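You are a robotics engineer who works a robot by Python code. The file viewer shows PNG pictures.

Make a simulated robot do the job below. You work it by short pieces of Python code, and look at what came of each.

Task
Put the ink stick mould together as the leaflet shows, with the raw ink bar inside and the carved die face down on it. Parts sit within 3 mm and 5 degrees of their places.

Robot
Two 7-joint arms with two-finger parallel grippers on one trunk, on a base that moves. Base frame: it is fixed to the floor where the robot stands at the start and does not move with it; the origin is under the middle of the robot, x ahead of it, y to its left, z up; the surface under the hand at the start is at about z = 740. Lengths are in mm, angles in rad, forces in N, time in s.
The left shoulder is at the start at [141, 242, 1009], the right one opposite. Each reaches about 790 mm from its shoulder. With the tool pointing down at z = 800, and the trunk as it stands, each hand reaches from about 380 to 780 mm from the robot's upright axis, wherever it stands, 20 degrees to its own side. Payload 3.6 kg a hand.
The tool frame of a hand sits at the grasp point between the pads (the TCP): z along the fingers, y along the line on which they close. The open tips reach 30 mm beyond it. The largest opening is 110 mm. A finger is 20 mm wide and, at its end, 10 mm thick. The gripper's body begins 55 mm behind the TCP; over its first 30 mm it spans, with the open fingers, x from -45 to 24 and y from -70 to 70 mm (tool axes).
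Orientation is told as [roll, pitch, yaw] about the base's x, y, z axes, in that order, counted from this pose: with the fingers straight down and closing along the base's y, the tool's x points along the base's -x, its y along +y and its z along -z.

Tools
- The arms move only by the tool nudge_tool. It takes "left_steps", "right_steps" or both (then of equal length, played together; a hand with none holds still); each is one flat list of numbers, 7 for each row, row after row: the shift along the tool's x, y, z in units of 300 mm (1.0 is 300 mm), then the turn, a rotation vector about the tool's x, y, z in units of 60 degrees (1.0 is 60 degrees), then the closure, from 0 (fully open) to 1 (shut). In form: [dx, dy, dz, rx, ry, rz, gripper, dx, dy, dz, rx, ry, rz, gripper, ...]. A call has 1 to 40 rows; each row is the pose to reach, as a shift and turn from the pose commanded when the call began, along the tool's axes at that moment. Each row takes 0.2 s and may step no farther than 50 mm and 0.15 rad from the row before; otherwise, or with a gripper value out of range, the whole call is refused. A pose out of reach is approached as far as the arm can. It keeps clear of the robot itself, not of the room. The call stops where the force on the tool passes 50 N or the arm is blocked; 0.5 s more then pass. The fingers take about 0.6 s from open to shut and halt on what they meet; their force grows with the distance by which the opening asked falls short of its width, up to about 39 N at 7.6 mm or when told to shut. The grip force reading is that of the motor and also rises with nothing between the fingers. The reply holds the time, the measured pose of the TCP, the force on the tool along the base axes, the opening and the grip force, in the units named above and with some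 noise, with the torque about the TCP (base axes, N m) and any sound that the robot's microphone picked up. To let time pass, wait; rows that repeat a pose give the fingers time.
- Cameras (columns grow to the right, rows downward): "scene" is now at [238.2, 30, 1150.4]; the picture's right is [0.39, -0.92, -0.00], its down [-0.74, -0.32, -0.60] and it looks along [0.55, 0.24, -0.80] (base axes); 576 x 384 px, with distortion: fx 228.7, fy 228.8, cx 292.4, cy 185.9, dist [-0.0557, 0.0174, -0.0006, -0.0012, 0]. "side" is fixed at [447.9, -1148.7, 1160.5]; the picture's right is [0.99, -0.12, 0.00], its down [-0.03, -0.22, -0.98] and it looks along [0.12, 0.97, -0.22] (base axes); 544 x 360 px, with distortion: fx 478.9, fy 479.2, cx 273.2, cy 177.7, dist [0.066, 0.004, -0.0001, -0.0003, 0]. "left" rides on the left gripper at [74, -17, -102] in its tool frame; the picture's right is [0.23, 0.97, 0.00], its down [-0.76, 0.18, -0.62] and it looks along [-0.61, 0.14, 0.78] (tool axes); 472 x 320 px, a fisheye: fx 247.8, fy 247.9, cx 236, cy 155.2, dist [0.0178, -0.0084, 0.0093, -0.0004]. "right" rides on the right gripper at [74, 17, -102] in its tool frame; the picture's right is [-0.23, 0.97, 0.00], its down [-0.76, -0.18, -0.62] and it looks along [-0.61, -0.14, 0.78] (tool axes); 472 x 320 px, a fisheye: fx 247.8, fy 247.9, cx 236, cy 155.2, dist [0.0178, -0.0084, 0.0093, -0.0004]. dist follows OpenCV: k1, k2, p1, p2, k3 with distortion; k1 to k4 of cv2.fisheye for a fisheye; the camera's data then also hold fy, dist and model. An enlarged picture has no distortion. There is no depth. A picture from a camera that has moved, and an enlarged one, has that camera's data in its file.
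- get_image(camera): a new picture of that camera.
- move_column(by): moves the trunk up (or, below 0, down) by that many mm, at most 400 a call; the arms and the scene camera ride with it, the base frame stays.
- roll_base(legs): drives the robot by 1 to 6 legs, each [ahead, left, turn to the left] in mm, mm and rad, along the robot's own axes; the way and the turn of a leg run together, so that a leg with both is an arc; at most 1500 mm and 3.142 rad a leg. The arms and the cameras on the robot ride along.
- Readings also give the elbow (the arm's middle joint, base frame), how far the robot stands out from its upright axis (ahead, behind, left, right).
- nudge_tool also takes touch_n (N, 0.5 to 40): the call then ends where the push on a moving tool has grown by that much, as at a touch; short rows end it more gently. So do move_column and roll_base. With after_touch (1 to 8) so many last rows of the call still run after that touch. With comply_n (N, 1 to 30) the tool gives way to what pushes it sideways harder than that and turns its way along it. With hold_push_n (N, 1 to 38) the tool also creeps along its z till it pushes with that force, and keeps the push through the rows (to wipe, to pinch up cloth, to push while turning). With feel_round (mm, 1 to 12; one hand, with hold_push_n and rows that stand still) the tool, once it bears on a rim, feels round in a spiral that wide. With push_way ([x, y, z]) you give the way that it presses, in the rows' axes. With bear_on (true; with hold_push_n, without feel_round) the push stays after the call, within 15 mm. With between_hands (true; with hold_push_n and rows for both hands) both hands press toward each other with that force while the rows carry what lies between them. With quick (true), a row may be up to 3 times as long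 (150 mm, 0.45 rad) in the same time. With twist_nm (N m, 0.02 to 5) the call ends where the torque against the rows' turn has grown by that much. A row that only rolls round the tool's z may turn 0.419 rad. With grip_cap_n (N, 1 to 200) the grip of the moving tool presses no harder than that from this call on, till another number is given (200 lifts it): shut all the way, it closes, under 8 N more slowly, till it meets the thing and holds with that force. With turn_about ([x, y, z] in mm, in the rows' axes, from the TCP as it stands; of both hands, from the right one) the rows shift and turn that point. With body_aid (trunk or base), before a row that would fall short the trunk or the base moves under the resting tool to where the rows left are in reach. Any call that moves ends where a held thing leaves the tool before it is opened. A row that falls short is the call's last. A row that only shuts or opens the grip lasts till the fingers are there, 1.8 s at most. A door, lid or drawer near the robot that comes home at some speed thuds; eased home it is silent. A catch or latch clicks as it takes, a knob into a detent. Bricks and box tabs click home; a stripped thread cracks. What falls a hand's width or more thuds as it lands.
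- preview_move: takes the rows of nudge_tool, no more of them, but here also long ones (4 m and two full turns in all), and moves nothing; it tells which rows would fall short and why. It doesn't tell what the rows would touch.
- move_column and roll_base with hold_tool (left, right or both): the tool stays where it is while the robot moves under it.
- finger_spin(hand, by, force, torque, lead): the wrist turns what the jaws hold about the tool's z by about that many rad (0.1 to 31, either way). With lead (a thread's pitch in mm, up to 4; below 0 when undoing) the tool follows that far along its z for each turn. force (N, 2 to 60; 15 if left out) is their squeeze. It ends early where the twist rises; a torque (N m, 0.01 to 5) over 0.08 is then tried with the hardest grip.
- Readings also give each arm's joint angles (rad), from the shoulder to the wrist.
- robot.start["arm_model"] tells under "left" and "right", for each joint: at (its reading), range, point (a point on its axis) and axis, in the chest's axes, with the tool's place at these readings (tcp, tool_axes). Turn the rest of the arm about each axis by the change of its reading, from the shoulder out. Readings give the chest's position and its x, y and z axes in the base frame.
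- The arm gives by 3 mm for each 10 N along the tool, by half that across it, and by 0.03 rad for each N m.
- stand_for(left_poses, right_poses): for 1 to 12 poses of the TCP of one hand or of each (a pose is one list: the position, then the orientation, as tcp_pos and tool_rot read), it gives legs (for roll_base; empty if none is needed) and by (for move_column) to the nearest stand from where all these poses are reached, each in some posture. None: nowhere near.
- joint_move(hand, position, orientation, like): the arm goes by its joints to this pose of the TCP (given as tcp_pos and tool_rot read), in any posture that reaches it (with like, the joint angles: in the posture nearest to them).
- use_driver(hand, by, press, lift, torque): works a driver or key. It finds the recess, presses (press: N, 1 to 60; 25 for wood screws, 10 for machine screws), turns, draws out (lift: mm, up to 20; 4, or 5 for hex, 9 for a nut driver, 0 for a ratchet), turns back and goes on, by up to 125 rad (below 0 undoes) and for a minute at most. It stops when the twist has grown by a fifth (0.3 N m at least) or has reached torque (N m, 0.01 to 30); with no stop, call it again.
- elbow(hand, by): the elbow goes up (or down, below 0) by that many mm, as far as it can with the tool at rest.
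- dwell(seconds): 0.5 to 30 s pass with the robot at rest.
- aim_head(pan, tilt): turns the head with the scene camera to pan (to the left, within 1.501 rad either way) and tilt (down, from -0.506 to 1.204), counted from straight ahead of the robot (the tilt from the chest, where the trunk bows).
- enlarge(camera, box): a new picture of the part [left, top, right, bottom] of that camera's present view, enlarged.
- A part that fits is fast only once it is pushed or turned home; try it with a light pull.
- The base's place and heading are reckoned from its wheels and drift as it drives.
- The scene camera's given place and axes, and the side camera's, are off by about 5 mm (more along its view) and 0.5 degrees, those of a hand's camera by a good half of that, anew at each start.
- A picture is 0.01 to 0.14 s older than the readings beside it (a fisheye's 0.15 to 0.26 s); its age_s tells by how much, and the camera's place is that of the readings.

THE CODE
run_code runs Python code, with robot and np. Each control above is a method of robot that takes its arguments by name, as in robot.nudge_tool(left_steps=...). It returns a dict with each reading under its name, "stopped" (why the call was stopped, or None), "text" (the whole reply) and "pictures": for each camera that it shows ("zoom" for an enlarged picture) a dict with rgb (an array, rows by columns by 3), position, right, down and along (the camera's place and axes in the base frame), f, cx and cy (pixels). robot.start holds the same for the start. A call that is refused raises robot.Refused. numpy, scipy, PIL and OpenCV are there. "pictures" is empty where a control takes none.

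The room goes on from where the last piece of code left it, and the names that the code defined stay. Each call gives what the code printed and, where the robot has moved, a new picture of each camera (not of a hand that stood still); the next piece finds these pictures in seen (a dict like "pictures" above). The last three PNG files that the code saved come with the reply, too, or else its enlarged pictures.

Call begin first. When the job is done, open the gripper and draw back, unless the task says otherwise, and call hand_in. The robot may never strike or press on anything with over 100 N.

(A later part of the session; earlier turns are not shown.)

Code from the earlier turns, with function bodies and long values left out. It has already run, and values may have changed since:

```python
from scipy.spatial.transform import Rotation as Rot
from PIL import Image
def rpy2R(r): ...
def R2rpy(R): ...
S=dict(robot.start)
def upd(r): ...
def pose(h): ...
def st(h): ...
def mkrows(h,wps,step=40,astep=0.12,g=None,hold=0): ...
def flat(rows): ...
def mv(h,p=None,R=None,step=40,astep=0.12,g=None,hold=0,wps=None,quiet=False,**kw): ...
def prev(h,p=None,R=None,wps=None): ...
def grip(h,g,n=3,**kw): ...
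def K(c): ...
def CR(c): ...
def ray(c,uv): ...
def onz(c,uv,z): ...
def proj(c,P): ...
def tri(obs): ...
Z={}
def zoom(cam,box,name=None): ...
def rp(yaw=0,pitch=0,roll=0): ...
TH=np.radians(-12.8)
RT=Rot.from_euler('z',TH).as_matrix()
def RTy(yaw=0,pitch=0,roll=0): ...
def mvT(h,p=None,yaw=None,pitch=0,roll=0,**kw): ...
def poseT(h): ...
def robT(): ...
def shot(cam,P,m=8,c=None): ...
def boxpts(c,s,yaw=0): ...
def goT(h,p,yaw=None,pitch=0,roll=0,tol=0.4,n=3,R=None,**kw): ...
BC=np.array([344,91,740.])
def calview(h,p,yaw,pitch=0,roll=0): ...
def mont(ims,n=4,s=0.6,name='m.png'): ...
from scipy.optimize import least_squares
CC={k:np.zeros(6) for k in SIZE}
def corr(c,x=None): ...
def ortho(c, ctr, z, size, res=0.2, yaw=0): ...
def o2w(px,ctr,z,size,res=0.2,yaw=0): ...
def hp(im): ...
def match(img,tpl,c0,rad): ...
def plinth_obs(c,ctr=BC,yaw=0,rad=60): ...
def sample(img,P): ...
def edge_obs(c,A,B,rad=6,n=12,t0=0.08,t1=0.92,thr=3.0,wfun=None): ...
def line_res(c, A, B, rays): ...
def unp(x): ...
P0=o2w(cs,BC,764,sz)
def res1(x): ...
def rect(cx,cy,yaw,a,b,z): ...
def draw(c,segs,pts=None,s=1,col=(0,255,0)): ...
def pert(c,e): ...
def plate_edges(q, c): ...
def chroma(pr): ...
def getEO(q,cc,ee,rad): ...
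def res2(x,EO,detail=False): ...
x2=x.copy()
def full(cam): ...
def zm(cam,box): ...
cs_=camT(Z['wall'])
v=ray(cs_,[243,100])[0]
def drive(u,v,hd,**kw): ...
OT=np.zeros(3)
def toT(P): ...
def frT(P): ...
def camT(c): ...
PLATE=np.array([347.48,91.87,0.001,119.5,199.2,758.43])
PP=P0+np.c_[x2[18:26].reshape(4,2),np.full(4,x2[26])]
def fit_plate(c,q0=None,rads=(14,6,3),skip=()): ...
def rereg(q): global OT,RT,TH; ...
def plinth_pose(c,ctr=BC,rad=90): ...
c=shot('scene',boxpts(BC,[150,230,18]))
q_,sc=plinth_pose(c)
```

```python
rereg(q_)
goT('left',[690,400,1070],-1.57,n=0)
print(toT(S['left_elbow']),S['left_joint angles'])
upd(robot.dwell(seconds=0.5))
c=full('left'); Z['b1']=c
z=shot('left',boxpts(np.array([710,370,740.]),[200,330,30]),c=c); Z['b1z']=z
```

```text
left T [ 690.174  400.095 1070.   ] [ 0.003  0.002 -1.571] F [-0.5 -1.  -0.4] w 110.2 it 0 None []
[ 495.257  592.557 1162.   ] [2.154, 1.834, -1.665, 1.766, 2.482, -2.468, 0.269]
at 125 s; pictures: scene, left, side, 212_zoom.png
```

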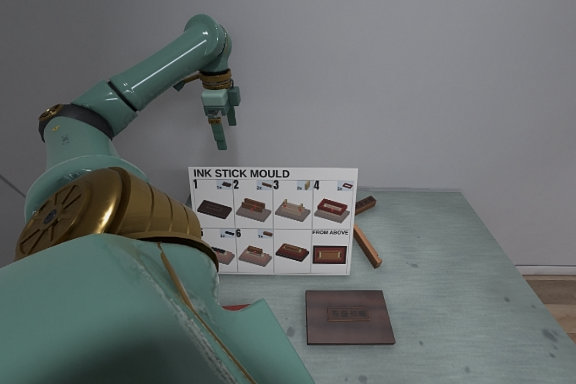

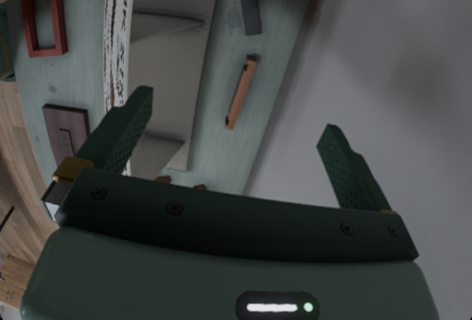

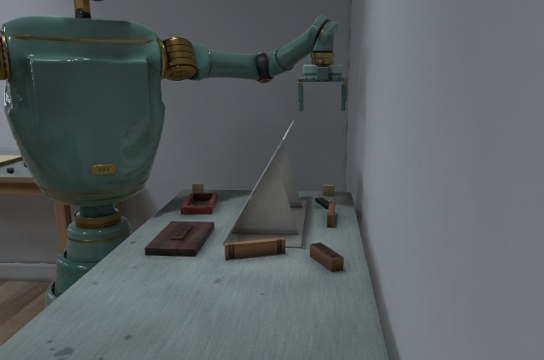

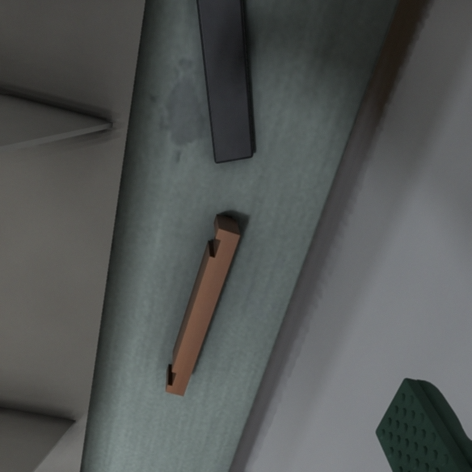

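```python
z=Z['b1z']
print('cheekB top',onz(z,[[219,229],[240,235],[183,395],[166,391]],775))
print('ink top',onz(z,[[215,163],[251,156],[196,0],[240,0]],752))
print('table back',onz(z,[[398,0],[300,265],[231,470]],740))
print('foot',onz(z,[[145,0],[80,470],[111,125]],742))
def clear():
    p,R=pose('left'); W=toT(p-190*R[:,2]); E=toT(S['left_elbow'])
    ts=np.linspace(0,1,30); P=E+ts[:,None]*(W-E)
    d=np.sqrt((P[:,0]-600)**2+(P[:,2]-1002)**2+np.maximum(0,P[:,1]-478)**2)
    print('elbow',E,'wrist',W,'clear',d.min().round(),S['left_joint angles'])
goT('left',[700,320,1050],-1.57,n=0); clear()
r=upd(robot.elbow(hand='left',by=150)); clear(); print(r['text'])
```

```text
cheekB top [[720.035 363.043 775.   ]
 [735.474 362.405 775.   ]
 [725.568 223.898 775.   ]
 [710.653 224.628 775.   ]]
ink top [[708.89  398.54  752.   ]
 [731.781 408.262 752.   ]
 [675.868 480.041 752.   ]
 [701.166 485.936 752.   ]]
table back [[795.758 508.118 740.   ]
 [794.097 341.032 740.   ]
 [798.775 123.686 740.   ]]
foot [[646.039 473.208 742.   ]
 [647.418  91.501 742.   ]
 [635.267 403.389 742.   ]]
left T [ 698.228  320.493 1048.4  ] [-0.007 -0.004 -1.568] F [-0.1  0.3  0.4] w 110.2 it 0 None []
elbow [ 527.814  551.422 1186.1  ] wrist [ 699.556  321.256 1238.394] clear 200.0 [2.107, 1.641, -1.778, 1.726, 2.351, -2.19, 0.239]
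elbow [ 506.367  516.79  1333.9  ] wrist [ 699.138  319.56  1238.091] clear 256.0 [0.178, 2.086, -0.389, 1.726, 2.477, -1.408, -0.278]
time: 129.4
left_tcp_pos: [751.6, 164.6, 1048.1]
left_tool_rot: [-0.009, -0.003, -1.784]
left_contact_force: [0.6, 0.6, 0.5]
left_torque: [-0.01, 0.02, -0.01]
left_gripper_width: 110.2
left_gripper_force: 0.2
left_joint angles: [0.178, 2.086, -0.389, 1.726, 2.477, -1.408, -0.278]
left_elbow: [606.8, 398.4, 1333.9]
right_tcp_pos: [-34.4, -186.3, 1018.5]
right_tool_rot: [-0.002, -0.005, -1.155]
right_contact_force: [-0.6, -0.6, 0.0]
right_torque: [0.02, 0.01, -0.03]
right_gripper_width: 110.0
right_gripper_force: 0.1
right_joint angles: [2.353, 1.197, -2.22, 2.26, -1.939, 1.672, -2.676]
right_elbow: [-311.8, -106.2, 1253.5]
trunk travel left (down, up): [-305.0, 458.0]
robot x, y, heading: [94.1, 279.5, -1.157]
stands out: [429.0, 321.0, 622.0, 596.0]
chest position: [116.7, 230.5, 1191.8]
chest axes: [[0.3937, -0.9079, -0.1439], [0.9174, 0.3979, -0.0002], [0.0575, -0.1319, 0.9896]]
head pan, tilt: [0.949, 0.75]
at 129 s; pictures: scene, left, side
```

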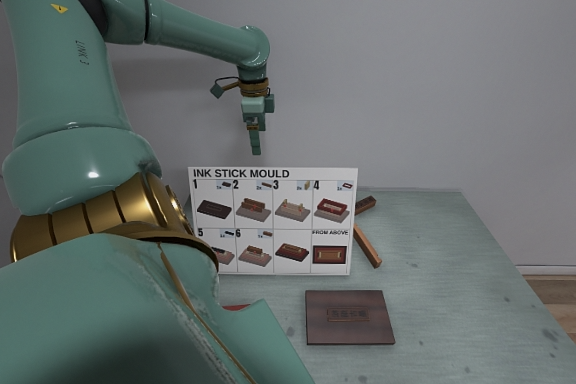

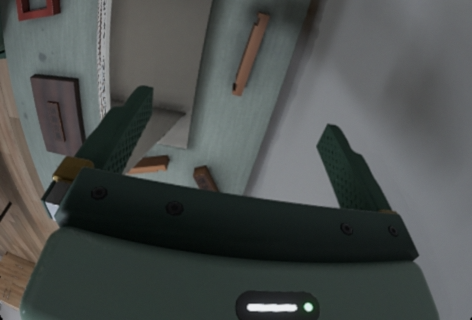

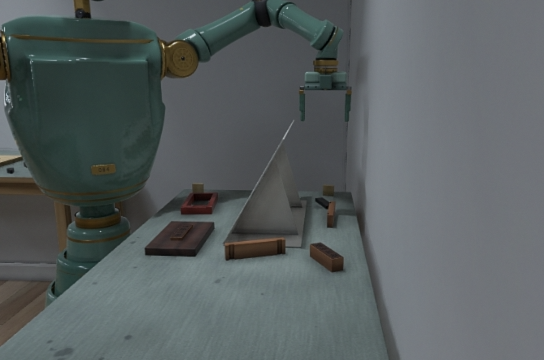

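```python
grip('left',0.55,n=2)
goT('left',[712,305,960],-1.64,n=0); clear()
goT('left',[718,297,880],-1.64,n=0); clear()
upd(robot.dwell(seconds=0.5))
c=full('left'); z=shot('left',boxpts(np.array([723,293,740.]),[40,150,36]),c=c); Z['b2z']=z
zoom('side',[250,60,380,240])
```

```text
left pos [ 751.8  164.2 1047.6] rot [-0.009 -0.003 -1.781] F [ 0.7 -0.4  0. ] T [-0.02 -0.01 -0.05] w 49.1 gf 0.0 stop None
left T [714.637 305.224 960.9  ] [ 0.002  0.    -1.64 ] F [ 0.4 -0.7  0.8] w 49.1 it 0 None []
elbow [ 542.685  502.666 1274.1  ] wrist [ 714.257  305.251 1150.9  ] clear 188.0 [-0.117, 1.906, -0.194, 1.653, 2.253, -1.293, -0.314]
left T [716.612 297.057 879.6  ] [ 0.002  0.    -1.64 ] F [-0.1  0.2  0.3] w 49.1 it 0 None []
elbow [ 563.83   475.941 1239.   ] wrist [ 716.233  297.084 1069.6  ] clear 132.0 [-0.604, 1.864, 0.117, 1.564, 2.135, -1.094, -0.361]
at 133 s; pictures: scene, left, side, 222_zoom.png, 223_zoom.png
```

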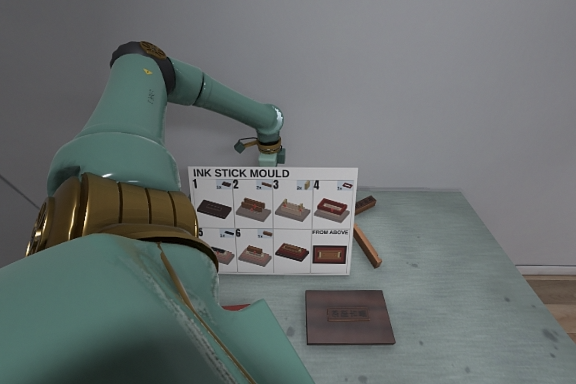

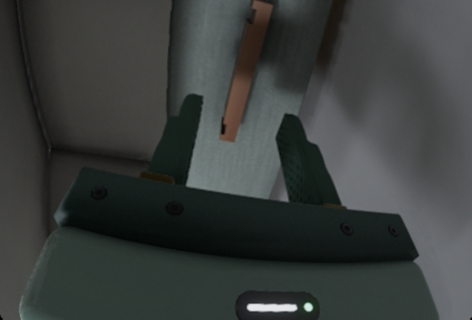

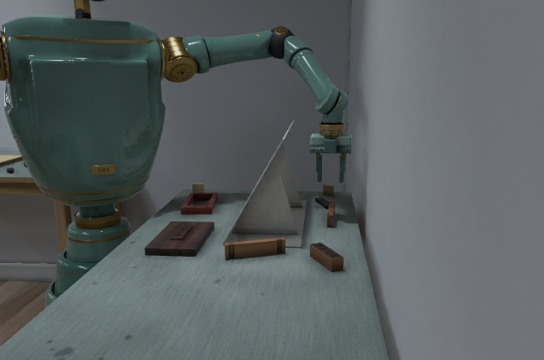

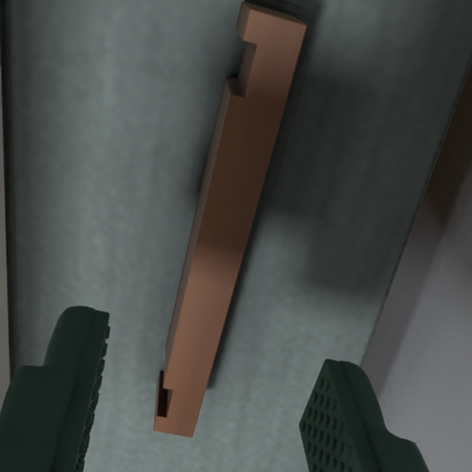

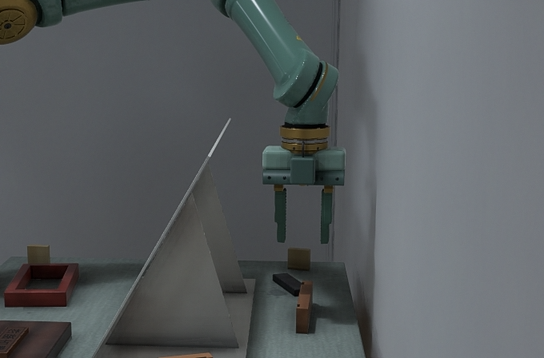

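```python
z1,z2=Z['b1z'],Z['b2z']
Q=[]
for a,b in [((219,229),(249,8)),((240,235),(307,25)),((183,395),(192,437)),((166,391),(154,431))]:
    P,e=tri([(z1,a),(z2,b)]); print(P,e)
Q=onz(z2,[(249,8),(307,25),(192,437),(154,431)],775); print(Q,Q.mean(0))
d=(Q[0]+Q[1]-Q[2]-Q[3])/2; yawB=np.arctan2(d[1],d[0])-np.pi; print(yawB,np.linalg.norm(d))
cB=Q.mean(0)
goT('left',[cB[0],cB[1],830],yawB,n=1); clear()
goT('left',[cB[0],cB[1],787],yawB,n=1,touch_n=6); clear()
zoom('side',[250,100,380,240])
```

```text
[719.064 363.048 775.541] [0.9112835724764603, 0.9112835724765206]
[735.493 361.502 771.728] [0.5164343912008516, 0.5164343912009417]
[721.707 240.602 801.528] [0.13051003349056273, 0.13051003349064733]
[708.093 240.342 800.202] [0.060226764495009744, 0.060226764495119385]
[[718.21  362.864 775.   ]
 [734.445 361.644 775.   ]
 [724.598 221.785 775.   ]
 [709.145 222.428 775.   ]] [721.599 292.18  775.   ]
-1.638163937088992 140.46616630230676
left T [723.003 291.178 830.   ] [ 0.002  0.    -1.64 ] F [ 0.4  0.4 -0.8] w 49.1 it 0 None []
elbow [ 572.158  443.673 1218.3  ] wrist [ 722.624  291.205 1020.   ] clear 109.0 [-0.955, 1.946, 0.279, 1.445, 2.183, -0.902, -0.476]
left T [723.254 291.437 783.8  ] [ 0.002  0.001 -1.638] F [0.2 0.2 0.1] w 49.1 it 0 None []
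elbow [ 584.4    407.035 1202.3  ] wrist [722.862 291.273 973.8  ] clear 91.0 [-1.18, 2.059, 0.29, 1.333, 2.332, -0.717, -0.639]
at 138 s; pictures: scene, left, side, 229_zoom.png
```

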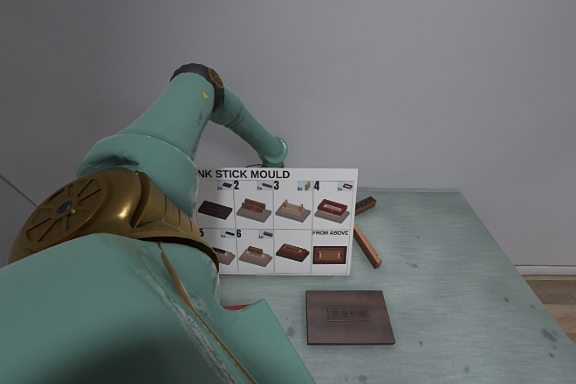

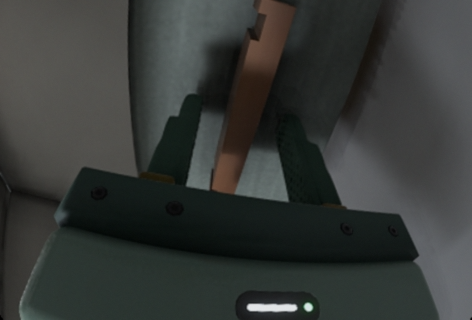

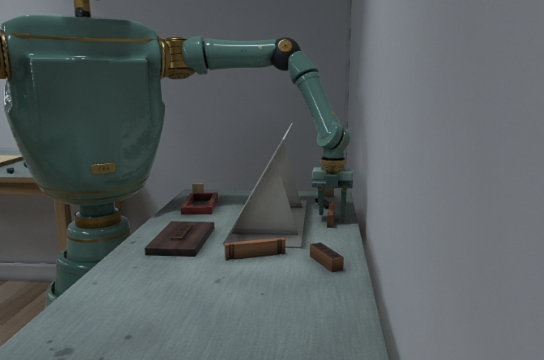

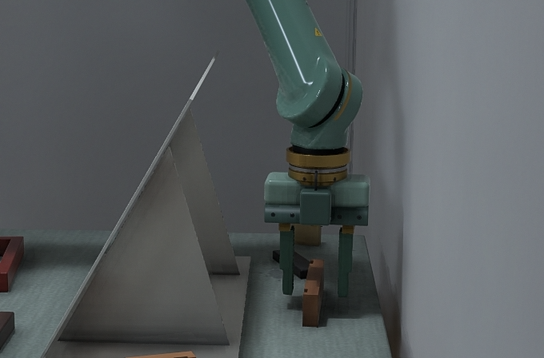

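```python
grip('left',1.0,n=3,grip_cap_n=25)
gB=poseT('left'); print(gB)
p=gB[0]
goT('left',[p[0],p[1],830],yawB,n=0,step=20); clear()
goT('left',[712,p[1]+5,960],yawB,n=0); clear()
goT('left',[700,p[1]+5,1085],yawB,n=0); clear()
```

```text
left pos [771.5 131.9 786.8] rot [ 0.     0.003 -1.852] F [ 0.2  0.6 -0.2] T [-0.01  0.   -0.02] w 15.1 gf 24.8 stop None
(array([723.806, 291.25 , 786.8  ]), array([ 0.   ,  0.003, -1.638]))
left T [724.704 292.775 828.5  ] [ 0.    -0.005 -1.638] F [0.3 0.1 0.1] w 15.1 it 0 None []
elbow [ 576.052  424.769 1231.7  ] wrist [ 724.768  293.723 1018.498] clear 112.0 [-0.951, 2.014, 0.182, 1.426, 2.29, -0.813, -0.567]
left T [708.128 296.547 959.4  ] [-0.002  0.001 -1.638] F [ 0.4 -0.1 -0.7] w 15.1 it 0 None []
elbow [ 542.856  470.267 1306.3  ] wrist [ 708.494  296.332 1149.4  ] clear 183.0 [-0.216, 2.066, -0.241, 1.676, 2.365, -1.11, -0.415]
left T [ 701.66   293.815 1085.8  ] [-0.002  0.001 -1.638] F [ 0.  -1.1 -0.9] w 15.1 it 0 None []
elbow [ 503.947  486.898 1362.9  ] wrist [ 702.026  293.599 1275.8  ] clear 292.0 [0.065, 2.21, -0.272, 1.669, 2.627, -1.438, -0.365]
at 144 s; pictures: scene, left, side
```

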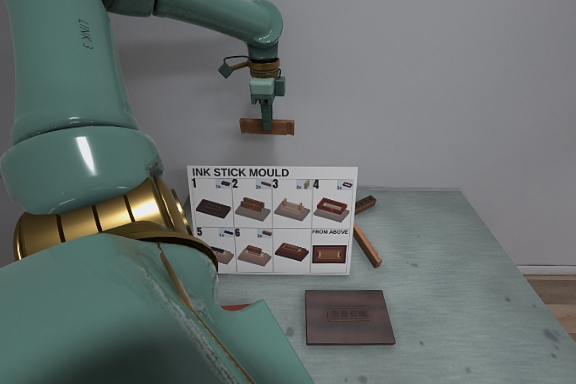

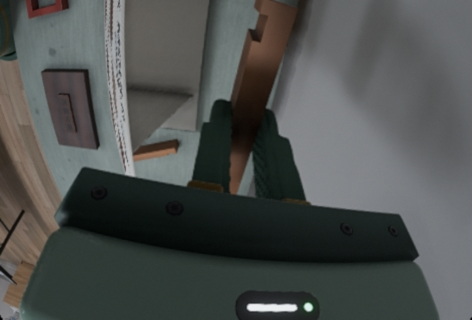

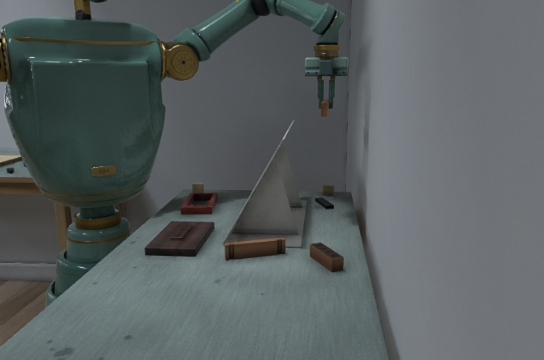

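```python
prev('left',wps=[(frT([480,150,1085]),RTy(-1.57)),(frT([385,-110,950]),RTy(-1.57)),(frT([385,-110,787]),RTy(-1.57))])
goT('left',[480,150,1085],-1.57,n=0); clear()
```

```text
left hand would fall short: row 6, 7, 8, 9 (row 6: joint 1, 2 at its end (1 is at the shoulder); short by 37.0 mm and 0.0 rad; another posture of the arm reaches the last pose; with body_aid the robot looks for a place from which the rows are in reach)
left T [ 480.72   150.944 1085.3  ] [-0.001 -0.003 -1.57 ] F [-0.3  0.  -0.2] w 15.1 it 0 None []
elbow [ 508.804  420.622 1383.7  ] wrist [ 480.91   151.514 1275.299] clear 298.0 [-0.202, 2.321, 0.414, 2.227, 2.51, -1.335, 0.574]
at 146 s; pictures: scene, left, side
```

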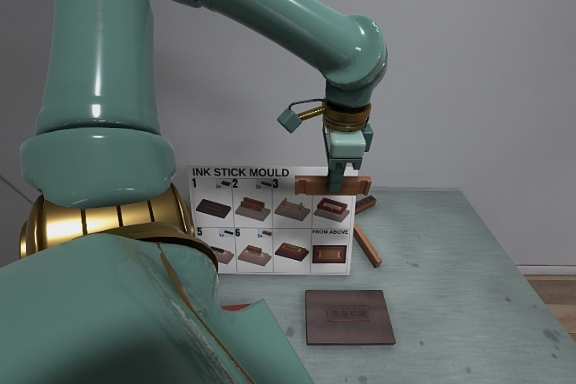

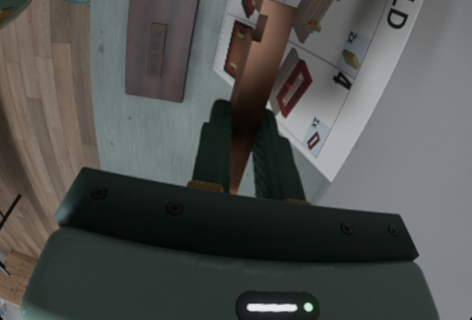

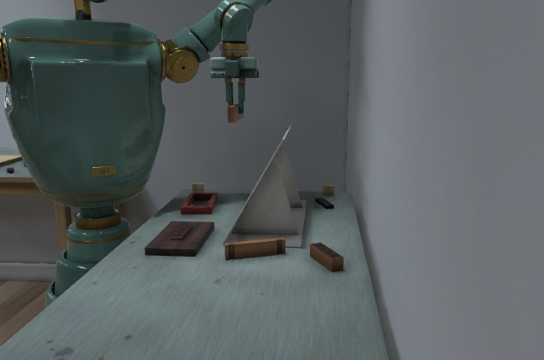

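```python
goT('left',[695,320,1085],-1.57,n=0); clear()
r=upd(robot.elbow(hand='left',by=-150)); clear()
prev('left',wps=[(frT([480,150,1085]),RTy(-1.57)),(frT([385,-110,950]),RTy(-1.57)),(frT([385,-110,787]),RTy(-1.57))])
```

```text
left T [ 695.755  320.571 1086.4  ] [ 0.005  0.004 -1.571] F [ 0.3  0.4 -0.6] w 15.1 it 0 None []
elbow [ 513.86   548.294 1275.4  ] wrist [ 694.805  319.812 1276.396] clear 274.0 [0.45, 1.885, -0.305, 1.723, 2.457, -1.868, 0.023]
elbow [ 535.751  544.548 1188.2  ] wrist [ 695.52   319.68  1276.198] clear 206.0 [1.937, 1.62, -1.475, 1.723, 2.519, -2.41, 0.4]
every row is in reach
at 151 s; pictures: scene, left, side
```

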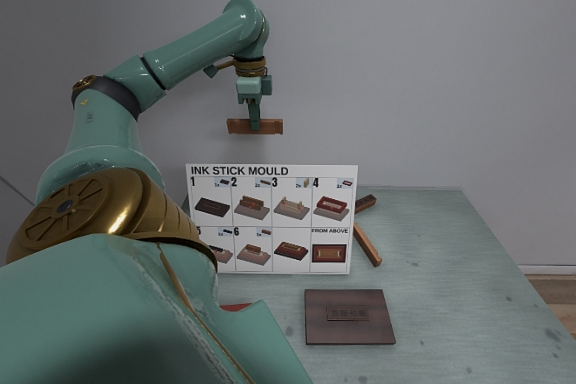

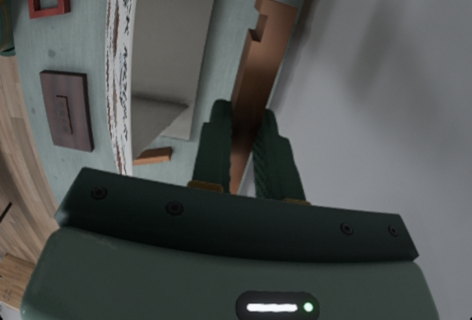

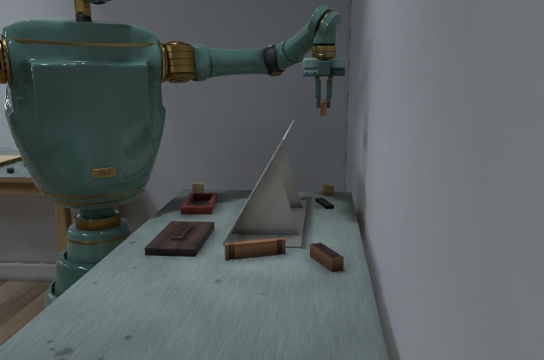

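```python
goT('left',[480,150,1085],-1.57,n=0); clear()
goT('left',[385,-110,950],-1.57,n=0); clear()
assert clear is not None and toT(S['left_elbow'])[2]>1050
goT('left',[385,-115,805],-1.57,n=0); clear()
goT('left',[385,-115,778],-1.57,n=0,touch_n=3,step=3)
print(S['text'])
```

```text
left T [ 480.929  151.398 1082.4  ] [ 0.001 -0.002 -1.568] F [-0.4  0.7 -1.1] w 15.1 it 0 None []
elbow [ 579.279  419.329 1218.6  ] wrist [ 480.738  151.778 1272.4  ] clear 218.0 [1.916, 1.176, -1.484, 2.231, 2.55, -2.157, 1.206]
left T [ 386.435 -111.194  952.4  ] [-0.001  0.    -1.568] F [-0.8 -0.7 -0.5] w 15.1 it 0 None []
elbow [ 490.134  157.078 1151.5  ] wrist [ 386.625 -111.193 1142.4  ] clear 186.0 [1.592, 0.272, -1.527, 1.382, 2.058, -1.892, 1.094]
left T [ 384.955 -114.277  802.7  ] [-0.001  0.    -1.568] F [-0.1  1.   0. ] w 15.1 it 0 None []
elbow [ 460.814  156.859 1063.3  ] wrist [ 385.145 -114.277  992.7  ] clear 152.0 [1.309, 0.182, -1.552, 1.14, 1.709, -1.621, 0.855]
left T [ 382.04  -115.933  785.8  ] [-0.001  0.    -1.568] F [-0.4 -0.3 -0.6] w 15.1 it 0 stopped in row 9 (left hand): the force on the tool changed by as much as was asked; the commanded pose now lies on the row's line, as far along as the tool got []
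time: 159.8
left_tcp_pos: [351.2, -193.6, 785.8]
left_tool_rot: [-0.001, 0.0, -1.782]
left_contact_force: [-0.4, -0.3, -0.6]
left_torque: [-0.04, 0.0, -0.04]
left_gripper_width: 15.1
left_gripper_force: 25.2
left_joint angles: [1.279, 0.152, -1.552, 1.082, 1.676, -1.587, 0.82]
left_elbow: [475.1, 53.3, 1052.2]
right_tcp_pos: [-33.8, -186.7, 1018.8]
right_tool_rot: [-0.003, -0.005, -1.153]
right_contact_force: [0.3, 0.5, 0.3]
right_torque: [0.01, 0.0, -0.01]
right_gripper_width: 110.0
right_gripper_force: 0.1
right_joint angles: [2.347, 1.201, -2.208, 2.262, -1.944, 1.682, -2.679]
right_elbow: [-307.5, -104.4, 1254.0]
left joints allow a turn about the tool's z of: [3.84, -2.094]
trunk travel left (down, up): [-303.0, 460.0]
robot x, y, heading: [94.1, 279.5, -1.155]
stands out: [589.0, 321.0, 326.0, 597.0]
chest position: [115.8, 229.3, 1189.7]
chest axes: [[0.3938, -0.9077, -0.1449], [0.9174, 0.398, 0.0002], [0.0575, -0.133, 0.9894]]
head pan, tilt: [0.949, 0.75]
stopped in row 9 (left hand): the force on the tool changed by as much as was asked; the commanded pose now lies on the row's line, as far along as the tool got
at 160 s; pictures: scene, left, side
```

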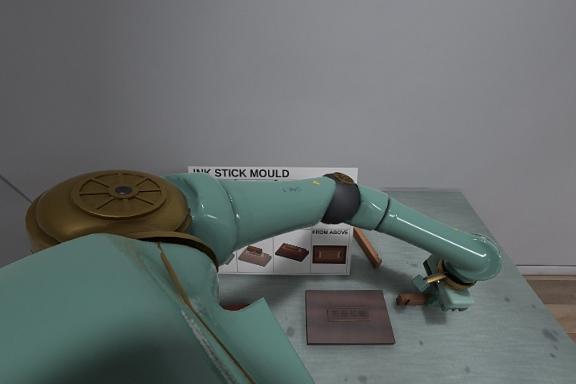

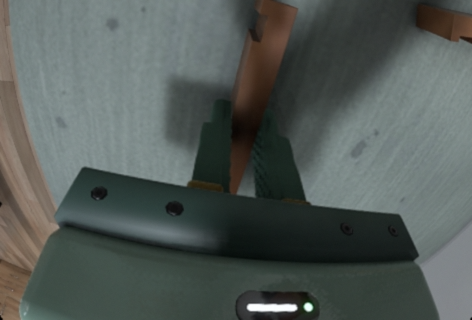

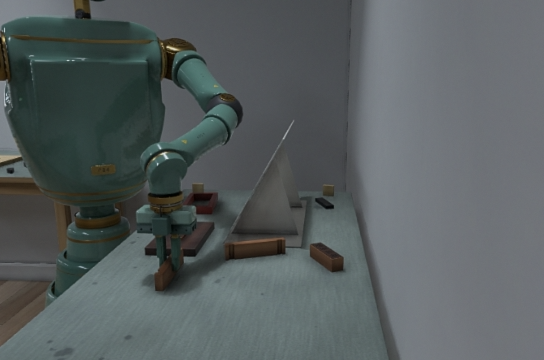

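```python
grip('left',0.55,n=3)
p=poseT('left')[0]; print(p)
goT('left',[p[0],p[1],850],-1.57,n=0,step=25)
goT('left',[385,-100,960],-1.57,n=0); clear()
goT('left',[480,150,1085],-1.57,n=0); clear()
goT('left',[695,330,1070],-1.57,n=0); clear()
r=upd(robot.elbow(hand='left',by=120)); clear()
goT('left',[705,460,1000],-1.3,n=0); clear()
upd(robot.dwell(seconds=0.5))
c=full('left'); Z['i1']=c
z=shot('left',boxpts(np.array([706,447,740.]),[80,130,20]),c=c); Z['i1z']=z
```

```text
left pos [ 351.6 -193.4  785.8] rot [-0.001  0.    -1.782] F [-0.9  1.  -0.4] T [ 0.04  0.05 -0.03] w 49.2 gf 0.1 stop None
[ 382.388 -115.652  785.8  ]
left T [ 384.19  -115.466  849.5  ] [-0.001  0.    -1.568] F [0.6 0.5 0.4] w 49.2 it 0 None []
left T [ 384.757 -102.041  961.2  ] [ 0.     0.003 -1.579] F [ 0.7 -0.5 -0.5] w 49.2 it 0 None []
elbow [ 503.32   162.803 1150.2  ] wrist [ 384.752 -102.611 1151.199] clear 177.0 [1.597, 0.302, -1.513, 1.44, 2.077, -1.923, 1.126]
left T [ 480.841  153.221 1086.2  ] [ 0.002 -0.006 -1.568] F [0.5 0.  0.3] w 49.2 it 0 None []
elbow [ 576.668  424.288 1223.4  ] wrist [ 480.458  154.36  1276.196] clear 223.0 [1.955, 1.187, -1.515, 2.239, 2.555, -2.143, 1.194]
left T [ 688.842  328.383 1072.9  ] [ 0.003  0.001 -1.569] F [ 0.  -0.2  0.2] w 49.2 it 0 None []
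elbow [ 526.294  553.241 1191.8  ] wrist [ 688.273  328.193 1262.899] clear 210.0 [1.834, 1.662, -1.436, 1.761, 2.443, -2.297, 0.321]
elbow [ 505.587  546.807 1304.6  ] wrist [ 688.663  327.113 1262.698] clear 274.0 [0.419, 1.97, -0.408, 1.761, 2.436, -1.679, -0.089]
left T [709.05  457.909 997.6  ] [-0.002  0.002 -1.302] F [ 0.1 -0.4  0. ] w 49.2 it 0 None []
elbow [ 475.455  587.137 1301.5  ] wrist [ 709.517  457.643 1187.599] clear 215.0 [0.705, 2.053, -1.052, 1.667, 2.351, -1.34, -0.333]
at 172 s; pictures: scene, left, side, 257_zoom.png
```

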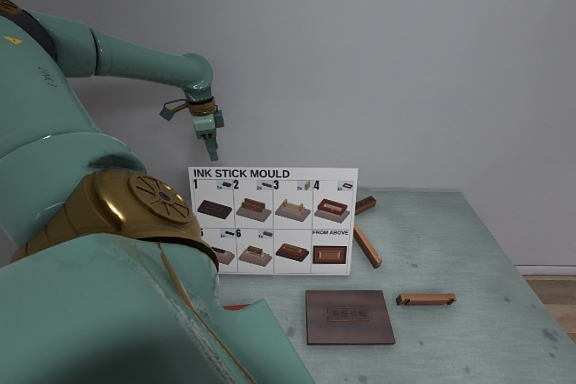

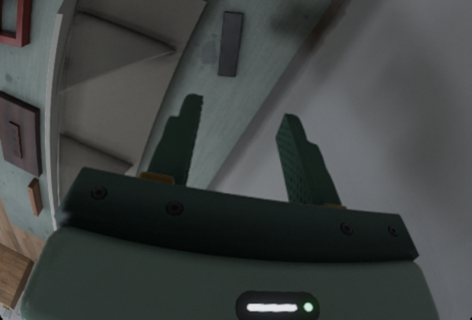

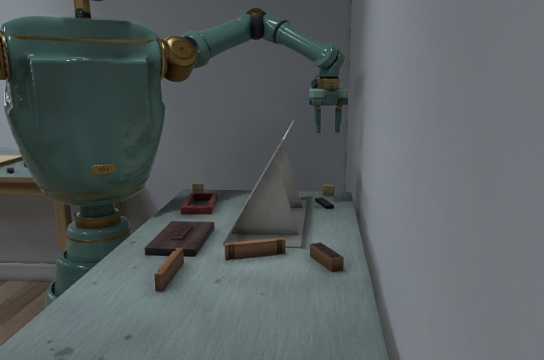

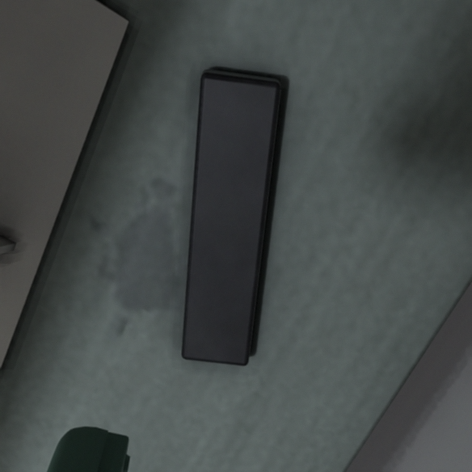

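```python
Q=onz(Z['i1z'],[(201,76),(280,84),(248,366),(182,360)],752); print(Q,Q.mean(0))
d=(Q[0]+Q[1]-Q[2]-Q[3])/2; yawI=np.arctan2(d[1],d[0])-np.pi; print(yawI,np.linalg.norm(d),np.linalg.norm(Q[0]-Q[1]),np.linalg.norm(Q[2]-Q[3]))
cI=Q.mean(0)
goT('left',[cI[0],cI[1],900],yawI,n=0); clear()
goT('left',[cI[0],cI[1],815],yawI,n=2); clear()
upd(robot.dwell(seconds=0.5))
c=full('left')
z=shot('left',boxpts(np.array([cI[0],cI[1],740.]),[100,40,14],yawI),c=c); Z['i2z']=z
T=rect(cI[0],cI[1],yawI,np.linalg.norm(d),26,752)
Image.fromarray(draw(z,[(T[i],T[(i+1)%4]) for i in range(4)])).save('a.png')
```

```text
[[673.701 486.985 752.   ]
 [697.721 497.391 752.   ]
 [733.377 408.852 752.   ]
 [709.259 398.629 752.   ]] [703.515 447.964 752.   ]
-1.1880690464529327 95.34602989603418 26.17761187134668 26.195347857950733
left T [702.869 449.61  901.8  ] [-0.001 -0.001 -1.186] F [-0.2 -0.1  0. ] w 49.2 it 0 None []
elbow [ 500.973  571.387 1263.3  ] wrist [ 702.973  449.857 1091.8  ] clear 135.0 [0.648, 1.902, -1.185, 1.66, 2.155, -1.072, -0.227]
left T [701.041 448.6   815.5  ] [-0.001 -0.001 -1.186] F [-0.6  0.1 -1.3] w 49.2 it 1 None []
elbow [ 523.295  554.331 1207.7  ] wrist [ 701.146  448.847 1005.5  ] clear 78.0 [0.592, 1.716, -1.276, 1.524, 2.044, -0.89, -0.274]
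at 176 s; pictures: scene, left, side, a.png
```

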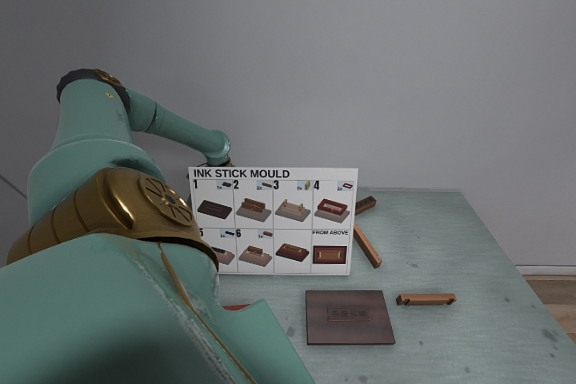

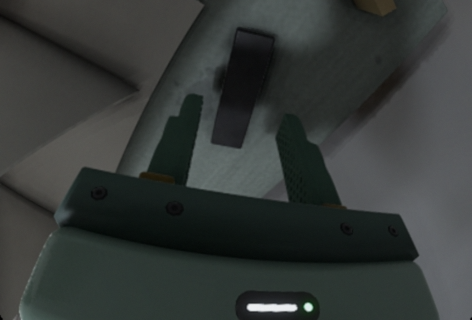

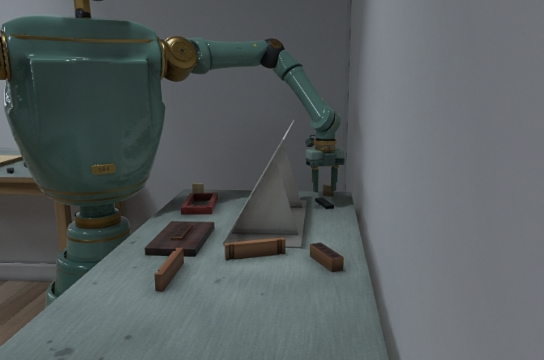

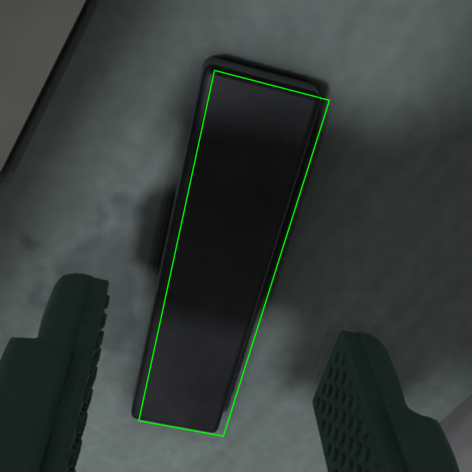

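```python
r=upd(robot.elbow(hand='left',by=40)); clear()
goT('left',[702,447.3,790],yawI,n=0,step=15); clear()
goT('left',[702,447.3,773],yawI,n=0,step=4,touch_n=4); clear()
zoom('side',[250,100,380,240])
```

```text
elbow [ 550.993  506.822 1243.4  ] wrist [ 701.069  448.728 1005.8  ] clear 88.0 [-0.305, 1.871, -0.66, 1.531, 2.361, -0.618, -0.529]
left T [703.144 448.339 789.   ] [ 0.01   0.006 -1.187] F [ 0.7 -0.9  0.2] w 49.2 it 0 None []
elbow [ 549.037  512.537 1216.6  ] wrist [701.808 446.572 978.987] clear 73.0 [-0.417, 1.777, -0.51, 1.47, 2.231, -0.649, -0.44]
left T [703.156 446.398 771.4  ] [-0.004  0.002 -1.187] F [ 0.5 -0.9  0. ] w 49.2 it 0 None []
elbow [ 543.21  524.78 1190.5 ] wrist [704.003 446.33  961.398] clear 62.0 [-0.463, 1.689, -0.4, 1.428, 2.147, -0.71, -0.394]
at 181 s; pictures: scene, left, side, 270_zoom.png
```

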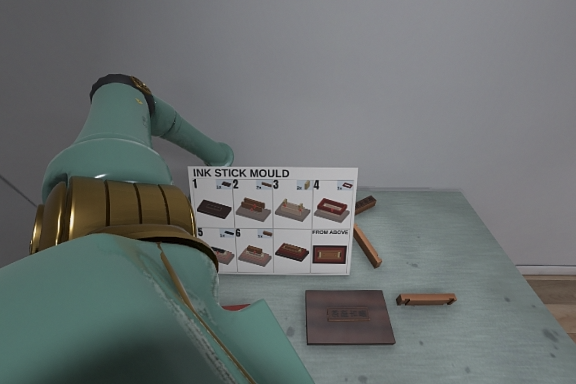

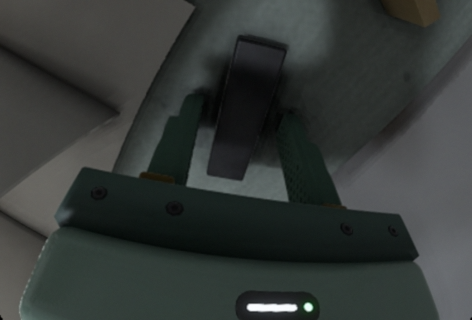

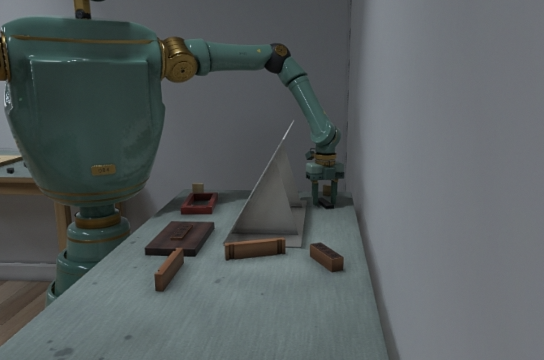

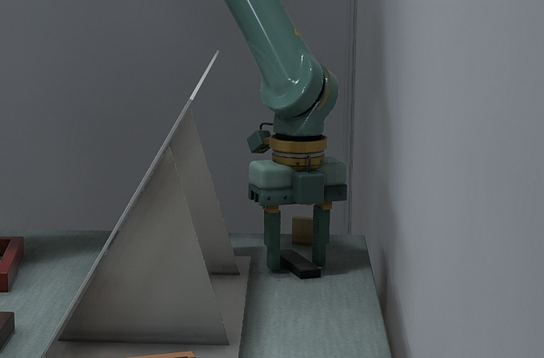

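```python
grip('left',1.0,n=3,grip_cap_n=12)
gI=poseT('left'); print(gI)
p=gI[0]
goT('left',[p[0]+2,p[1],830],yawI,n=0,step=20); clear()
goT('left',[705,p[1],960],yawI,n=0); clear()
goT('left',[695,330,1080],-1.57,n=0); clear()
r=upd(robot.elbow(hand='left',by=float(1188-S['left_elbow'][2]))); clear()
prev('left',wps=[(frT([480,150,1080]),RTy(-1.57)),(frT([280,-110,950]),RTy(-1.57)),(frT([280,-110,775]),RTy(-1.57))])
```

```text
left pos [784.3 288.1 771.7] rot [-0.005 -0.005 -1.402] F [ 0.  -1.3  1.1] T [0.02 0.02 0.01] w 26.1 gf 10.7 stop None
(array([703.211, 446.615, 771.7  ]), array([-0.005, -0.005, -1.188]))
left T [700.853 445.694 829.8  ] [ 0.     0.004 -1.187] F [1.1 0.3 0.4] w 26.1 it 0 None []
elbow [ 548.736  504.49  1258.6  ] wrist [ 701.137  444.989 1019.798] clear 95.0 [-0.262, 1.909, -0.695, 1.56, 2.382, -0.637, -0.518]
left T [706.765 450.046 962.3  ] [-0.001 -0.006 -1.188] F [-0.2 -1.1 -0.5] w 26.1 it 0 None []
elbow [ 496.174  523.686 1338.7  ] wrist [ 706.516  451.174 1152.296] clear 184.0 [0.19, 2.159, -0.935, 1.684, 2.555, -0.922, -0.513]
left T [ 692.781  328.624 1079.1  ] [ 0.001  0.002 -1.572] F [-0.3  0.2 -0.9] w 26.1 it 0 None []
elbow [ 487.23   505.477 1373.4  ] wrist [ 692.59   328.244 1269.1  ] clear 283.0 [0.182, 2.241, -0.456, 1.738, 2.613, -1.353, -0.394]
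elbow [ 525.457  552.855 1201.6  ] wrist [ 693.166  327.84  1271.799] clear 220.0 [1.471, 1.66, -1.073, 1.738, 2.463, -2.281, 0.297]
every row is in reach
at 190 s; pictures: scene, left, side
```

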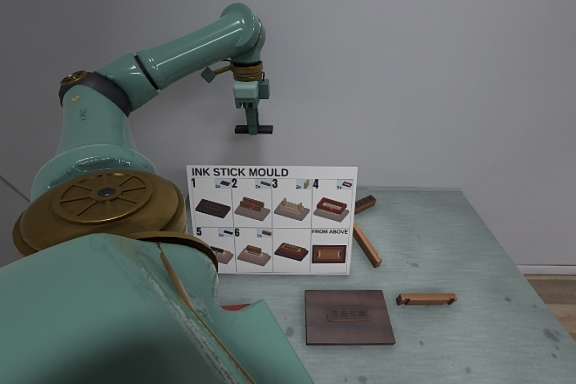

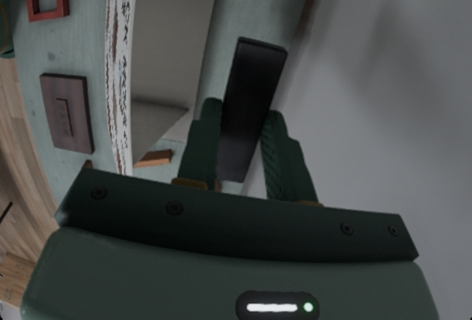

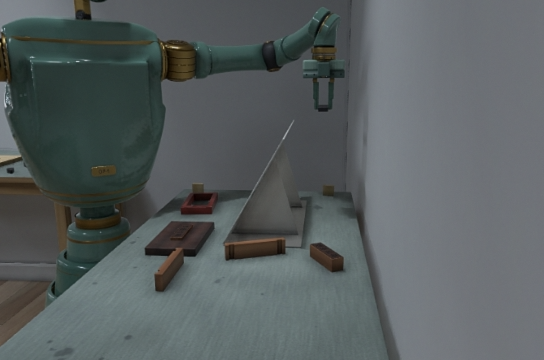

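```python
goT('left',[480,150,1080],-1.57,n=0); clear()
goT('left',[280,-110,950],-1.57,n=0); clear()
goT('left',[280,-110,790],-1.57,n=0); clear()
goT('left',[280,-110,764],-1.57,n=0,touch_n=3,step=3)
assert S['stopped']
grip('left',0.55,n=3)
p=poseT('left')[0]; print(p)
goT('left',[p[0],p[1],850],-1.57,n=0,step=25)
goT('left',[300,-100,960],-1.57,n=0); clear()
goT('left',[480,150,1085],-1.57,n=0); clear()
goT('left',[695,330,1070],-1.57,n=0); clear()
r=upd(robot.elbow(hand='left',by=100)); clear()
goT('left',[690,565,1050],-0.3,n=0); clear()
goT('left',[690,565,920],-0.1,n=0); clear()
upd(robot.dwell(seconds=0.5))
c=full('left'); Z['e1']=c
z=shot('left',boxpts(np.array([716,564,740.]),[80,80,40]),c=c); Z['e1z']=z
```

```text
left T [ 484.245  154.983 1072.6  ] [-0.001  0.005 -1.571] F [ 0.6 -0.5  0.6] w 26.1 it 0 None []
elbow [ 581.467  412.538 1175.2  ] wrist [ 484.434  154.032 1262.598] clear 174.0 [1.569, 1.155, -1.11, 2.239, 2.623, -2.374, 1.361]
left T [ 280.338 -114.556  955.   ] [-0.001  0.005 -1.571] F [-0.7  0.1 -1.2] w 26.1 it 0 None []
elbow [ 439.345  119.971 1097.7  ] wrist [ 280.527 -115.506 1144.998] clear 187.0 [1.414, 0.058, -1.304, 1.442, 2.018, -2.21, 1.468]
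left T [ 277.511 -109.541  787.6  ] [-0.003 -0.002 -1.572] F [-0.6 -0.3  0. ] w 26.1 it 0 None []
elbow [ 398.082  153.59  1001.9  ] wrist [ 278.081 -109.162  977.599] clear 202.0 [1.072, 0.012, -1.321, 1.225, 1.487, -1.871, 1.11]
left T [ 280.212 -111.616  773.6  ] [ 0.007 -0.003 -1.562] F [-0.8 -0.5 -1. ] w 26.1 it 0 stopped in row 8 (left hand): the force on the tool changed by as much as was asked; the commanded pose now lies on the row's line, as far along as the tool got []
left pos [ 252.6 -166.5  773.1] rot [ 0.007 -0.003 -1.776] F [ 1.7 -0.1  0.4] T [-0.02  0.   -0.03] w 49.3 gf 0.2 stop None
[ 279.936 -110.345  773.1  ]
left T [ 277.76  -111.636  849.5  ] [-0.003  0.001 -1.57 ] F [-0.3  0.7  0.2] w 49.3 it 0 None []
left T [301.75  -99.578 960.3  ] [-0.005  0.002 -1.57 ] F [0.  0.3 0.5] w 49.3 it 0 None []
elbow [ 457.092  139.578 1102.2  ] wrist [ 302.7    -99.957 1150.297] clear 175.0 [1.417, 0.143, -1.299, 1.522, 2.046, -2.215, 1.468]
left T [ 482.654  151.465 1087.7  ] [ 0.004 -0.001 -1.573] F [ 0.2 -0.2 -0.2] w 49.3 it 0 None []
elbow [ 581.364  409.242 1186.2  ] wrist [ 481.894  151.658 1277.698] clear 185.0 [1.653, 1.148, -1.162, 2.225, 2.655, -2.372, 1.365]
left T [ 693.717  331.385 1067.5  ] [ 0.    -0.002 -1.565] F [-0.1  0.1  0. ] w 49.3 it 0 None []
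elbow [ 519.355  560.23  1202.3  ] wrist [ 693.715  331.765 1257.5  ] clear 219.0 [1.407, 1.681, -1.07, 1.742, 2.409, -2.185, 0.227]
elbow [ 503.301  545.083 1307.2  ] wrist [ 693.912  331.427 1257.5  ] clear 271.0 [0.405, 1.993, -0.429, 1.744, 2.447, -1.635, -0.138]
left T [ 688.098  562.545 1049.8  ] [-0.007 -0.006 -0.3  ] F [ 0.1 -0.1 -1. ] w 49.3 it 0 None []
elbow [ 420.779  593.903 1345.6  ] wrist [ 687.403  564.153 1239.792] clear 268.0 [0.717, 2.299, -1.239, 1.593, 2.602, -1.321, 0.269]
left T [690.951 566.847 919.9  ] [ 0.008  0.004 -0.105] F [ 1.1  1.  -0.1] w 49.3 it 0 None []
elbow [ 467.917  593.586 1294.9  ] wrist [ 691.547  565.256 1109.892] clear 166.0 [0.691, 2.072, -1.452, 1.56, 2.424, -0.969, 0.384]
at 213 s; pictures: scene, left, side, 293_zoom.png
```

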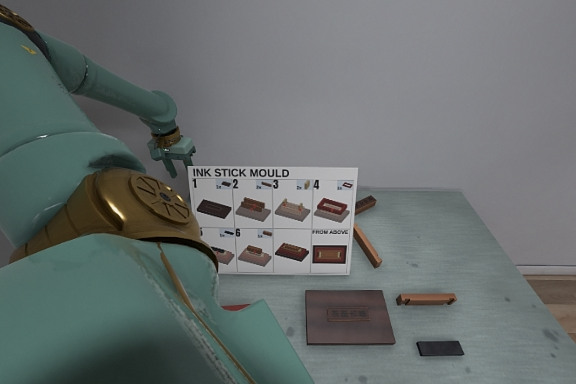

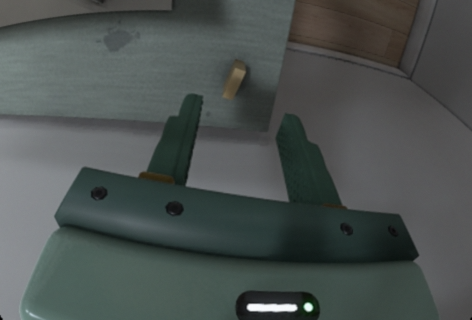

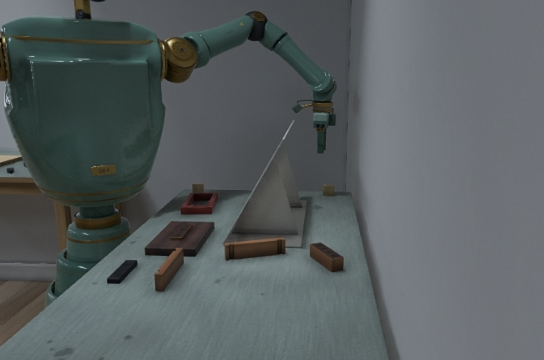

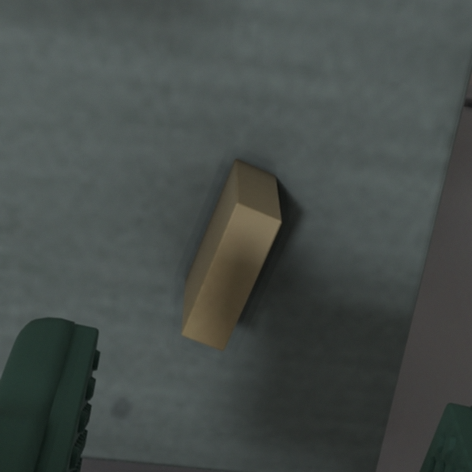

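```python
z=Z['e1z']
B=onz(z,[(236,158),(276,177)],740); print(B)
for h in (772,775,778):
    Q=onz(z,[(238,203),(282,221),(223,350),(181,334)],h); print(h,Q[:2,:2].ravel(),Q.mean(0),np.linalg.norm(Q[0]-Q[3]),np.linalg.norm(Q[0]-Q[1]))
Q=onz(z,[(238,203),(282,221),(223,350),(181,334)],775)
d=(Q[2]+Q[3]-Q[0]-Q[1])/2; yawE=np.arctan2(d[1],d[0]); cE=Q.mean(0); print(yawE)
goT('left',[cE[0],cE[1],830],yawE,n=1); clear()
upd(robot.dwell(seconds=0.5))
c=full('left')
z=shot('left',boxpts(np.array([cE[0],cE[1],740.]),[50,24,38],yawE),c=c); Z['e2z']=z
T=rect(cE[0],cE[1],yawE,np.linalg.norm(d),11,775)
Image.fromarray(draw(z,[(T[i],T[(i+1)%4]) for i in range(4)])).save('a.png')
```

```text
[[697.264 564.551 740.   ]
 [700.862 575.825 740.   ]]
772 [698.465 564.747 701.511 575.984] [717.789 565.1   772.   ] 37.067539234008954 11.642791279887605
775 [697.483 564.579 700.493 575.683] [716.578 564.928 775.   ] 36.62727994236497 11.504507294827768
778 [696.502 564.411 699.476 575.381] [715.367 564.755 778.   ] 36.18702065072091 11.366223309767792
-0.28761531824568126
left T [717.326 566.018 828.5  ] [-0.001 -0.003 -0.291] F [-0.2 -0.1 -0.6] w 49.3 it 0 None []
elbow [ 508.337  573.291 1221.6  ] wrist [ 716.834  566.364 1018.499] clear 130.0 [0.764, 1.801, -1.614, 1.304, 2.426, -0.855, 0.089]
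at 215 s; pictures: scene, left, side, a.png
```

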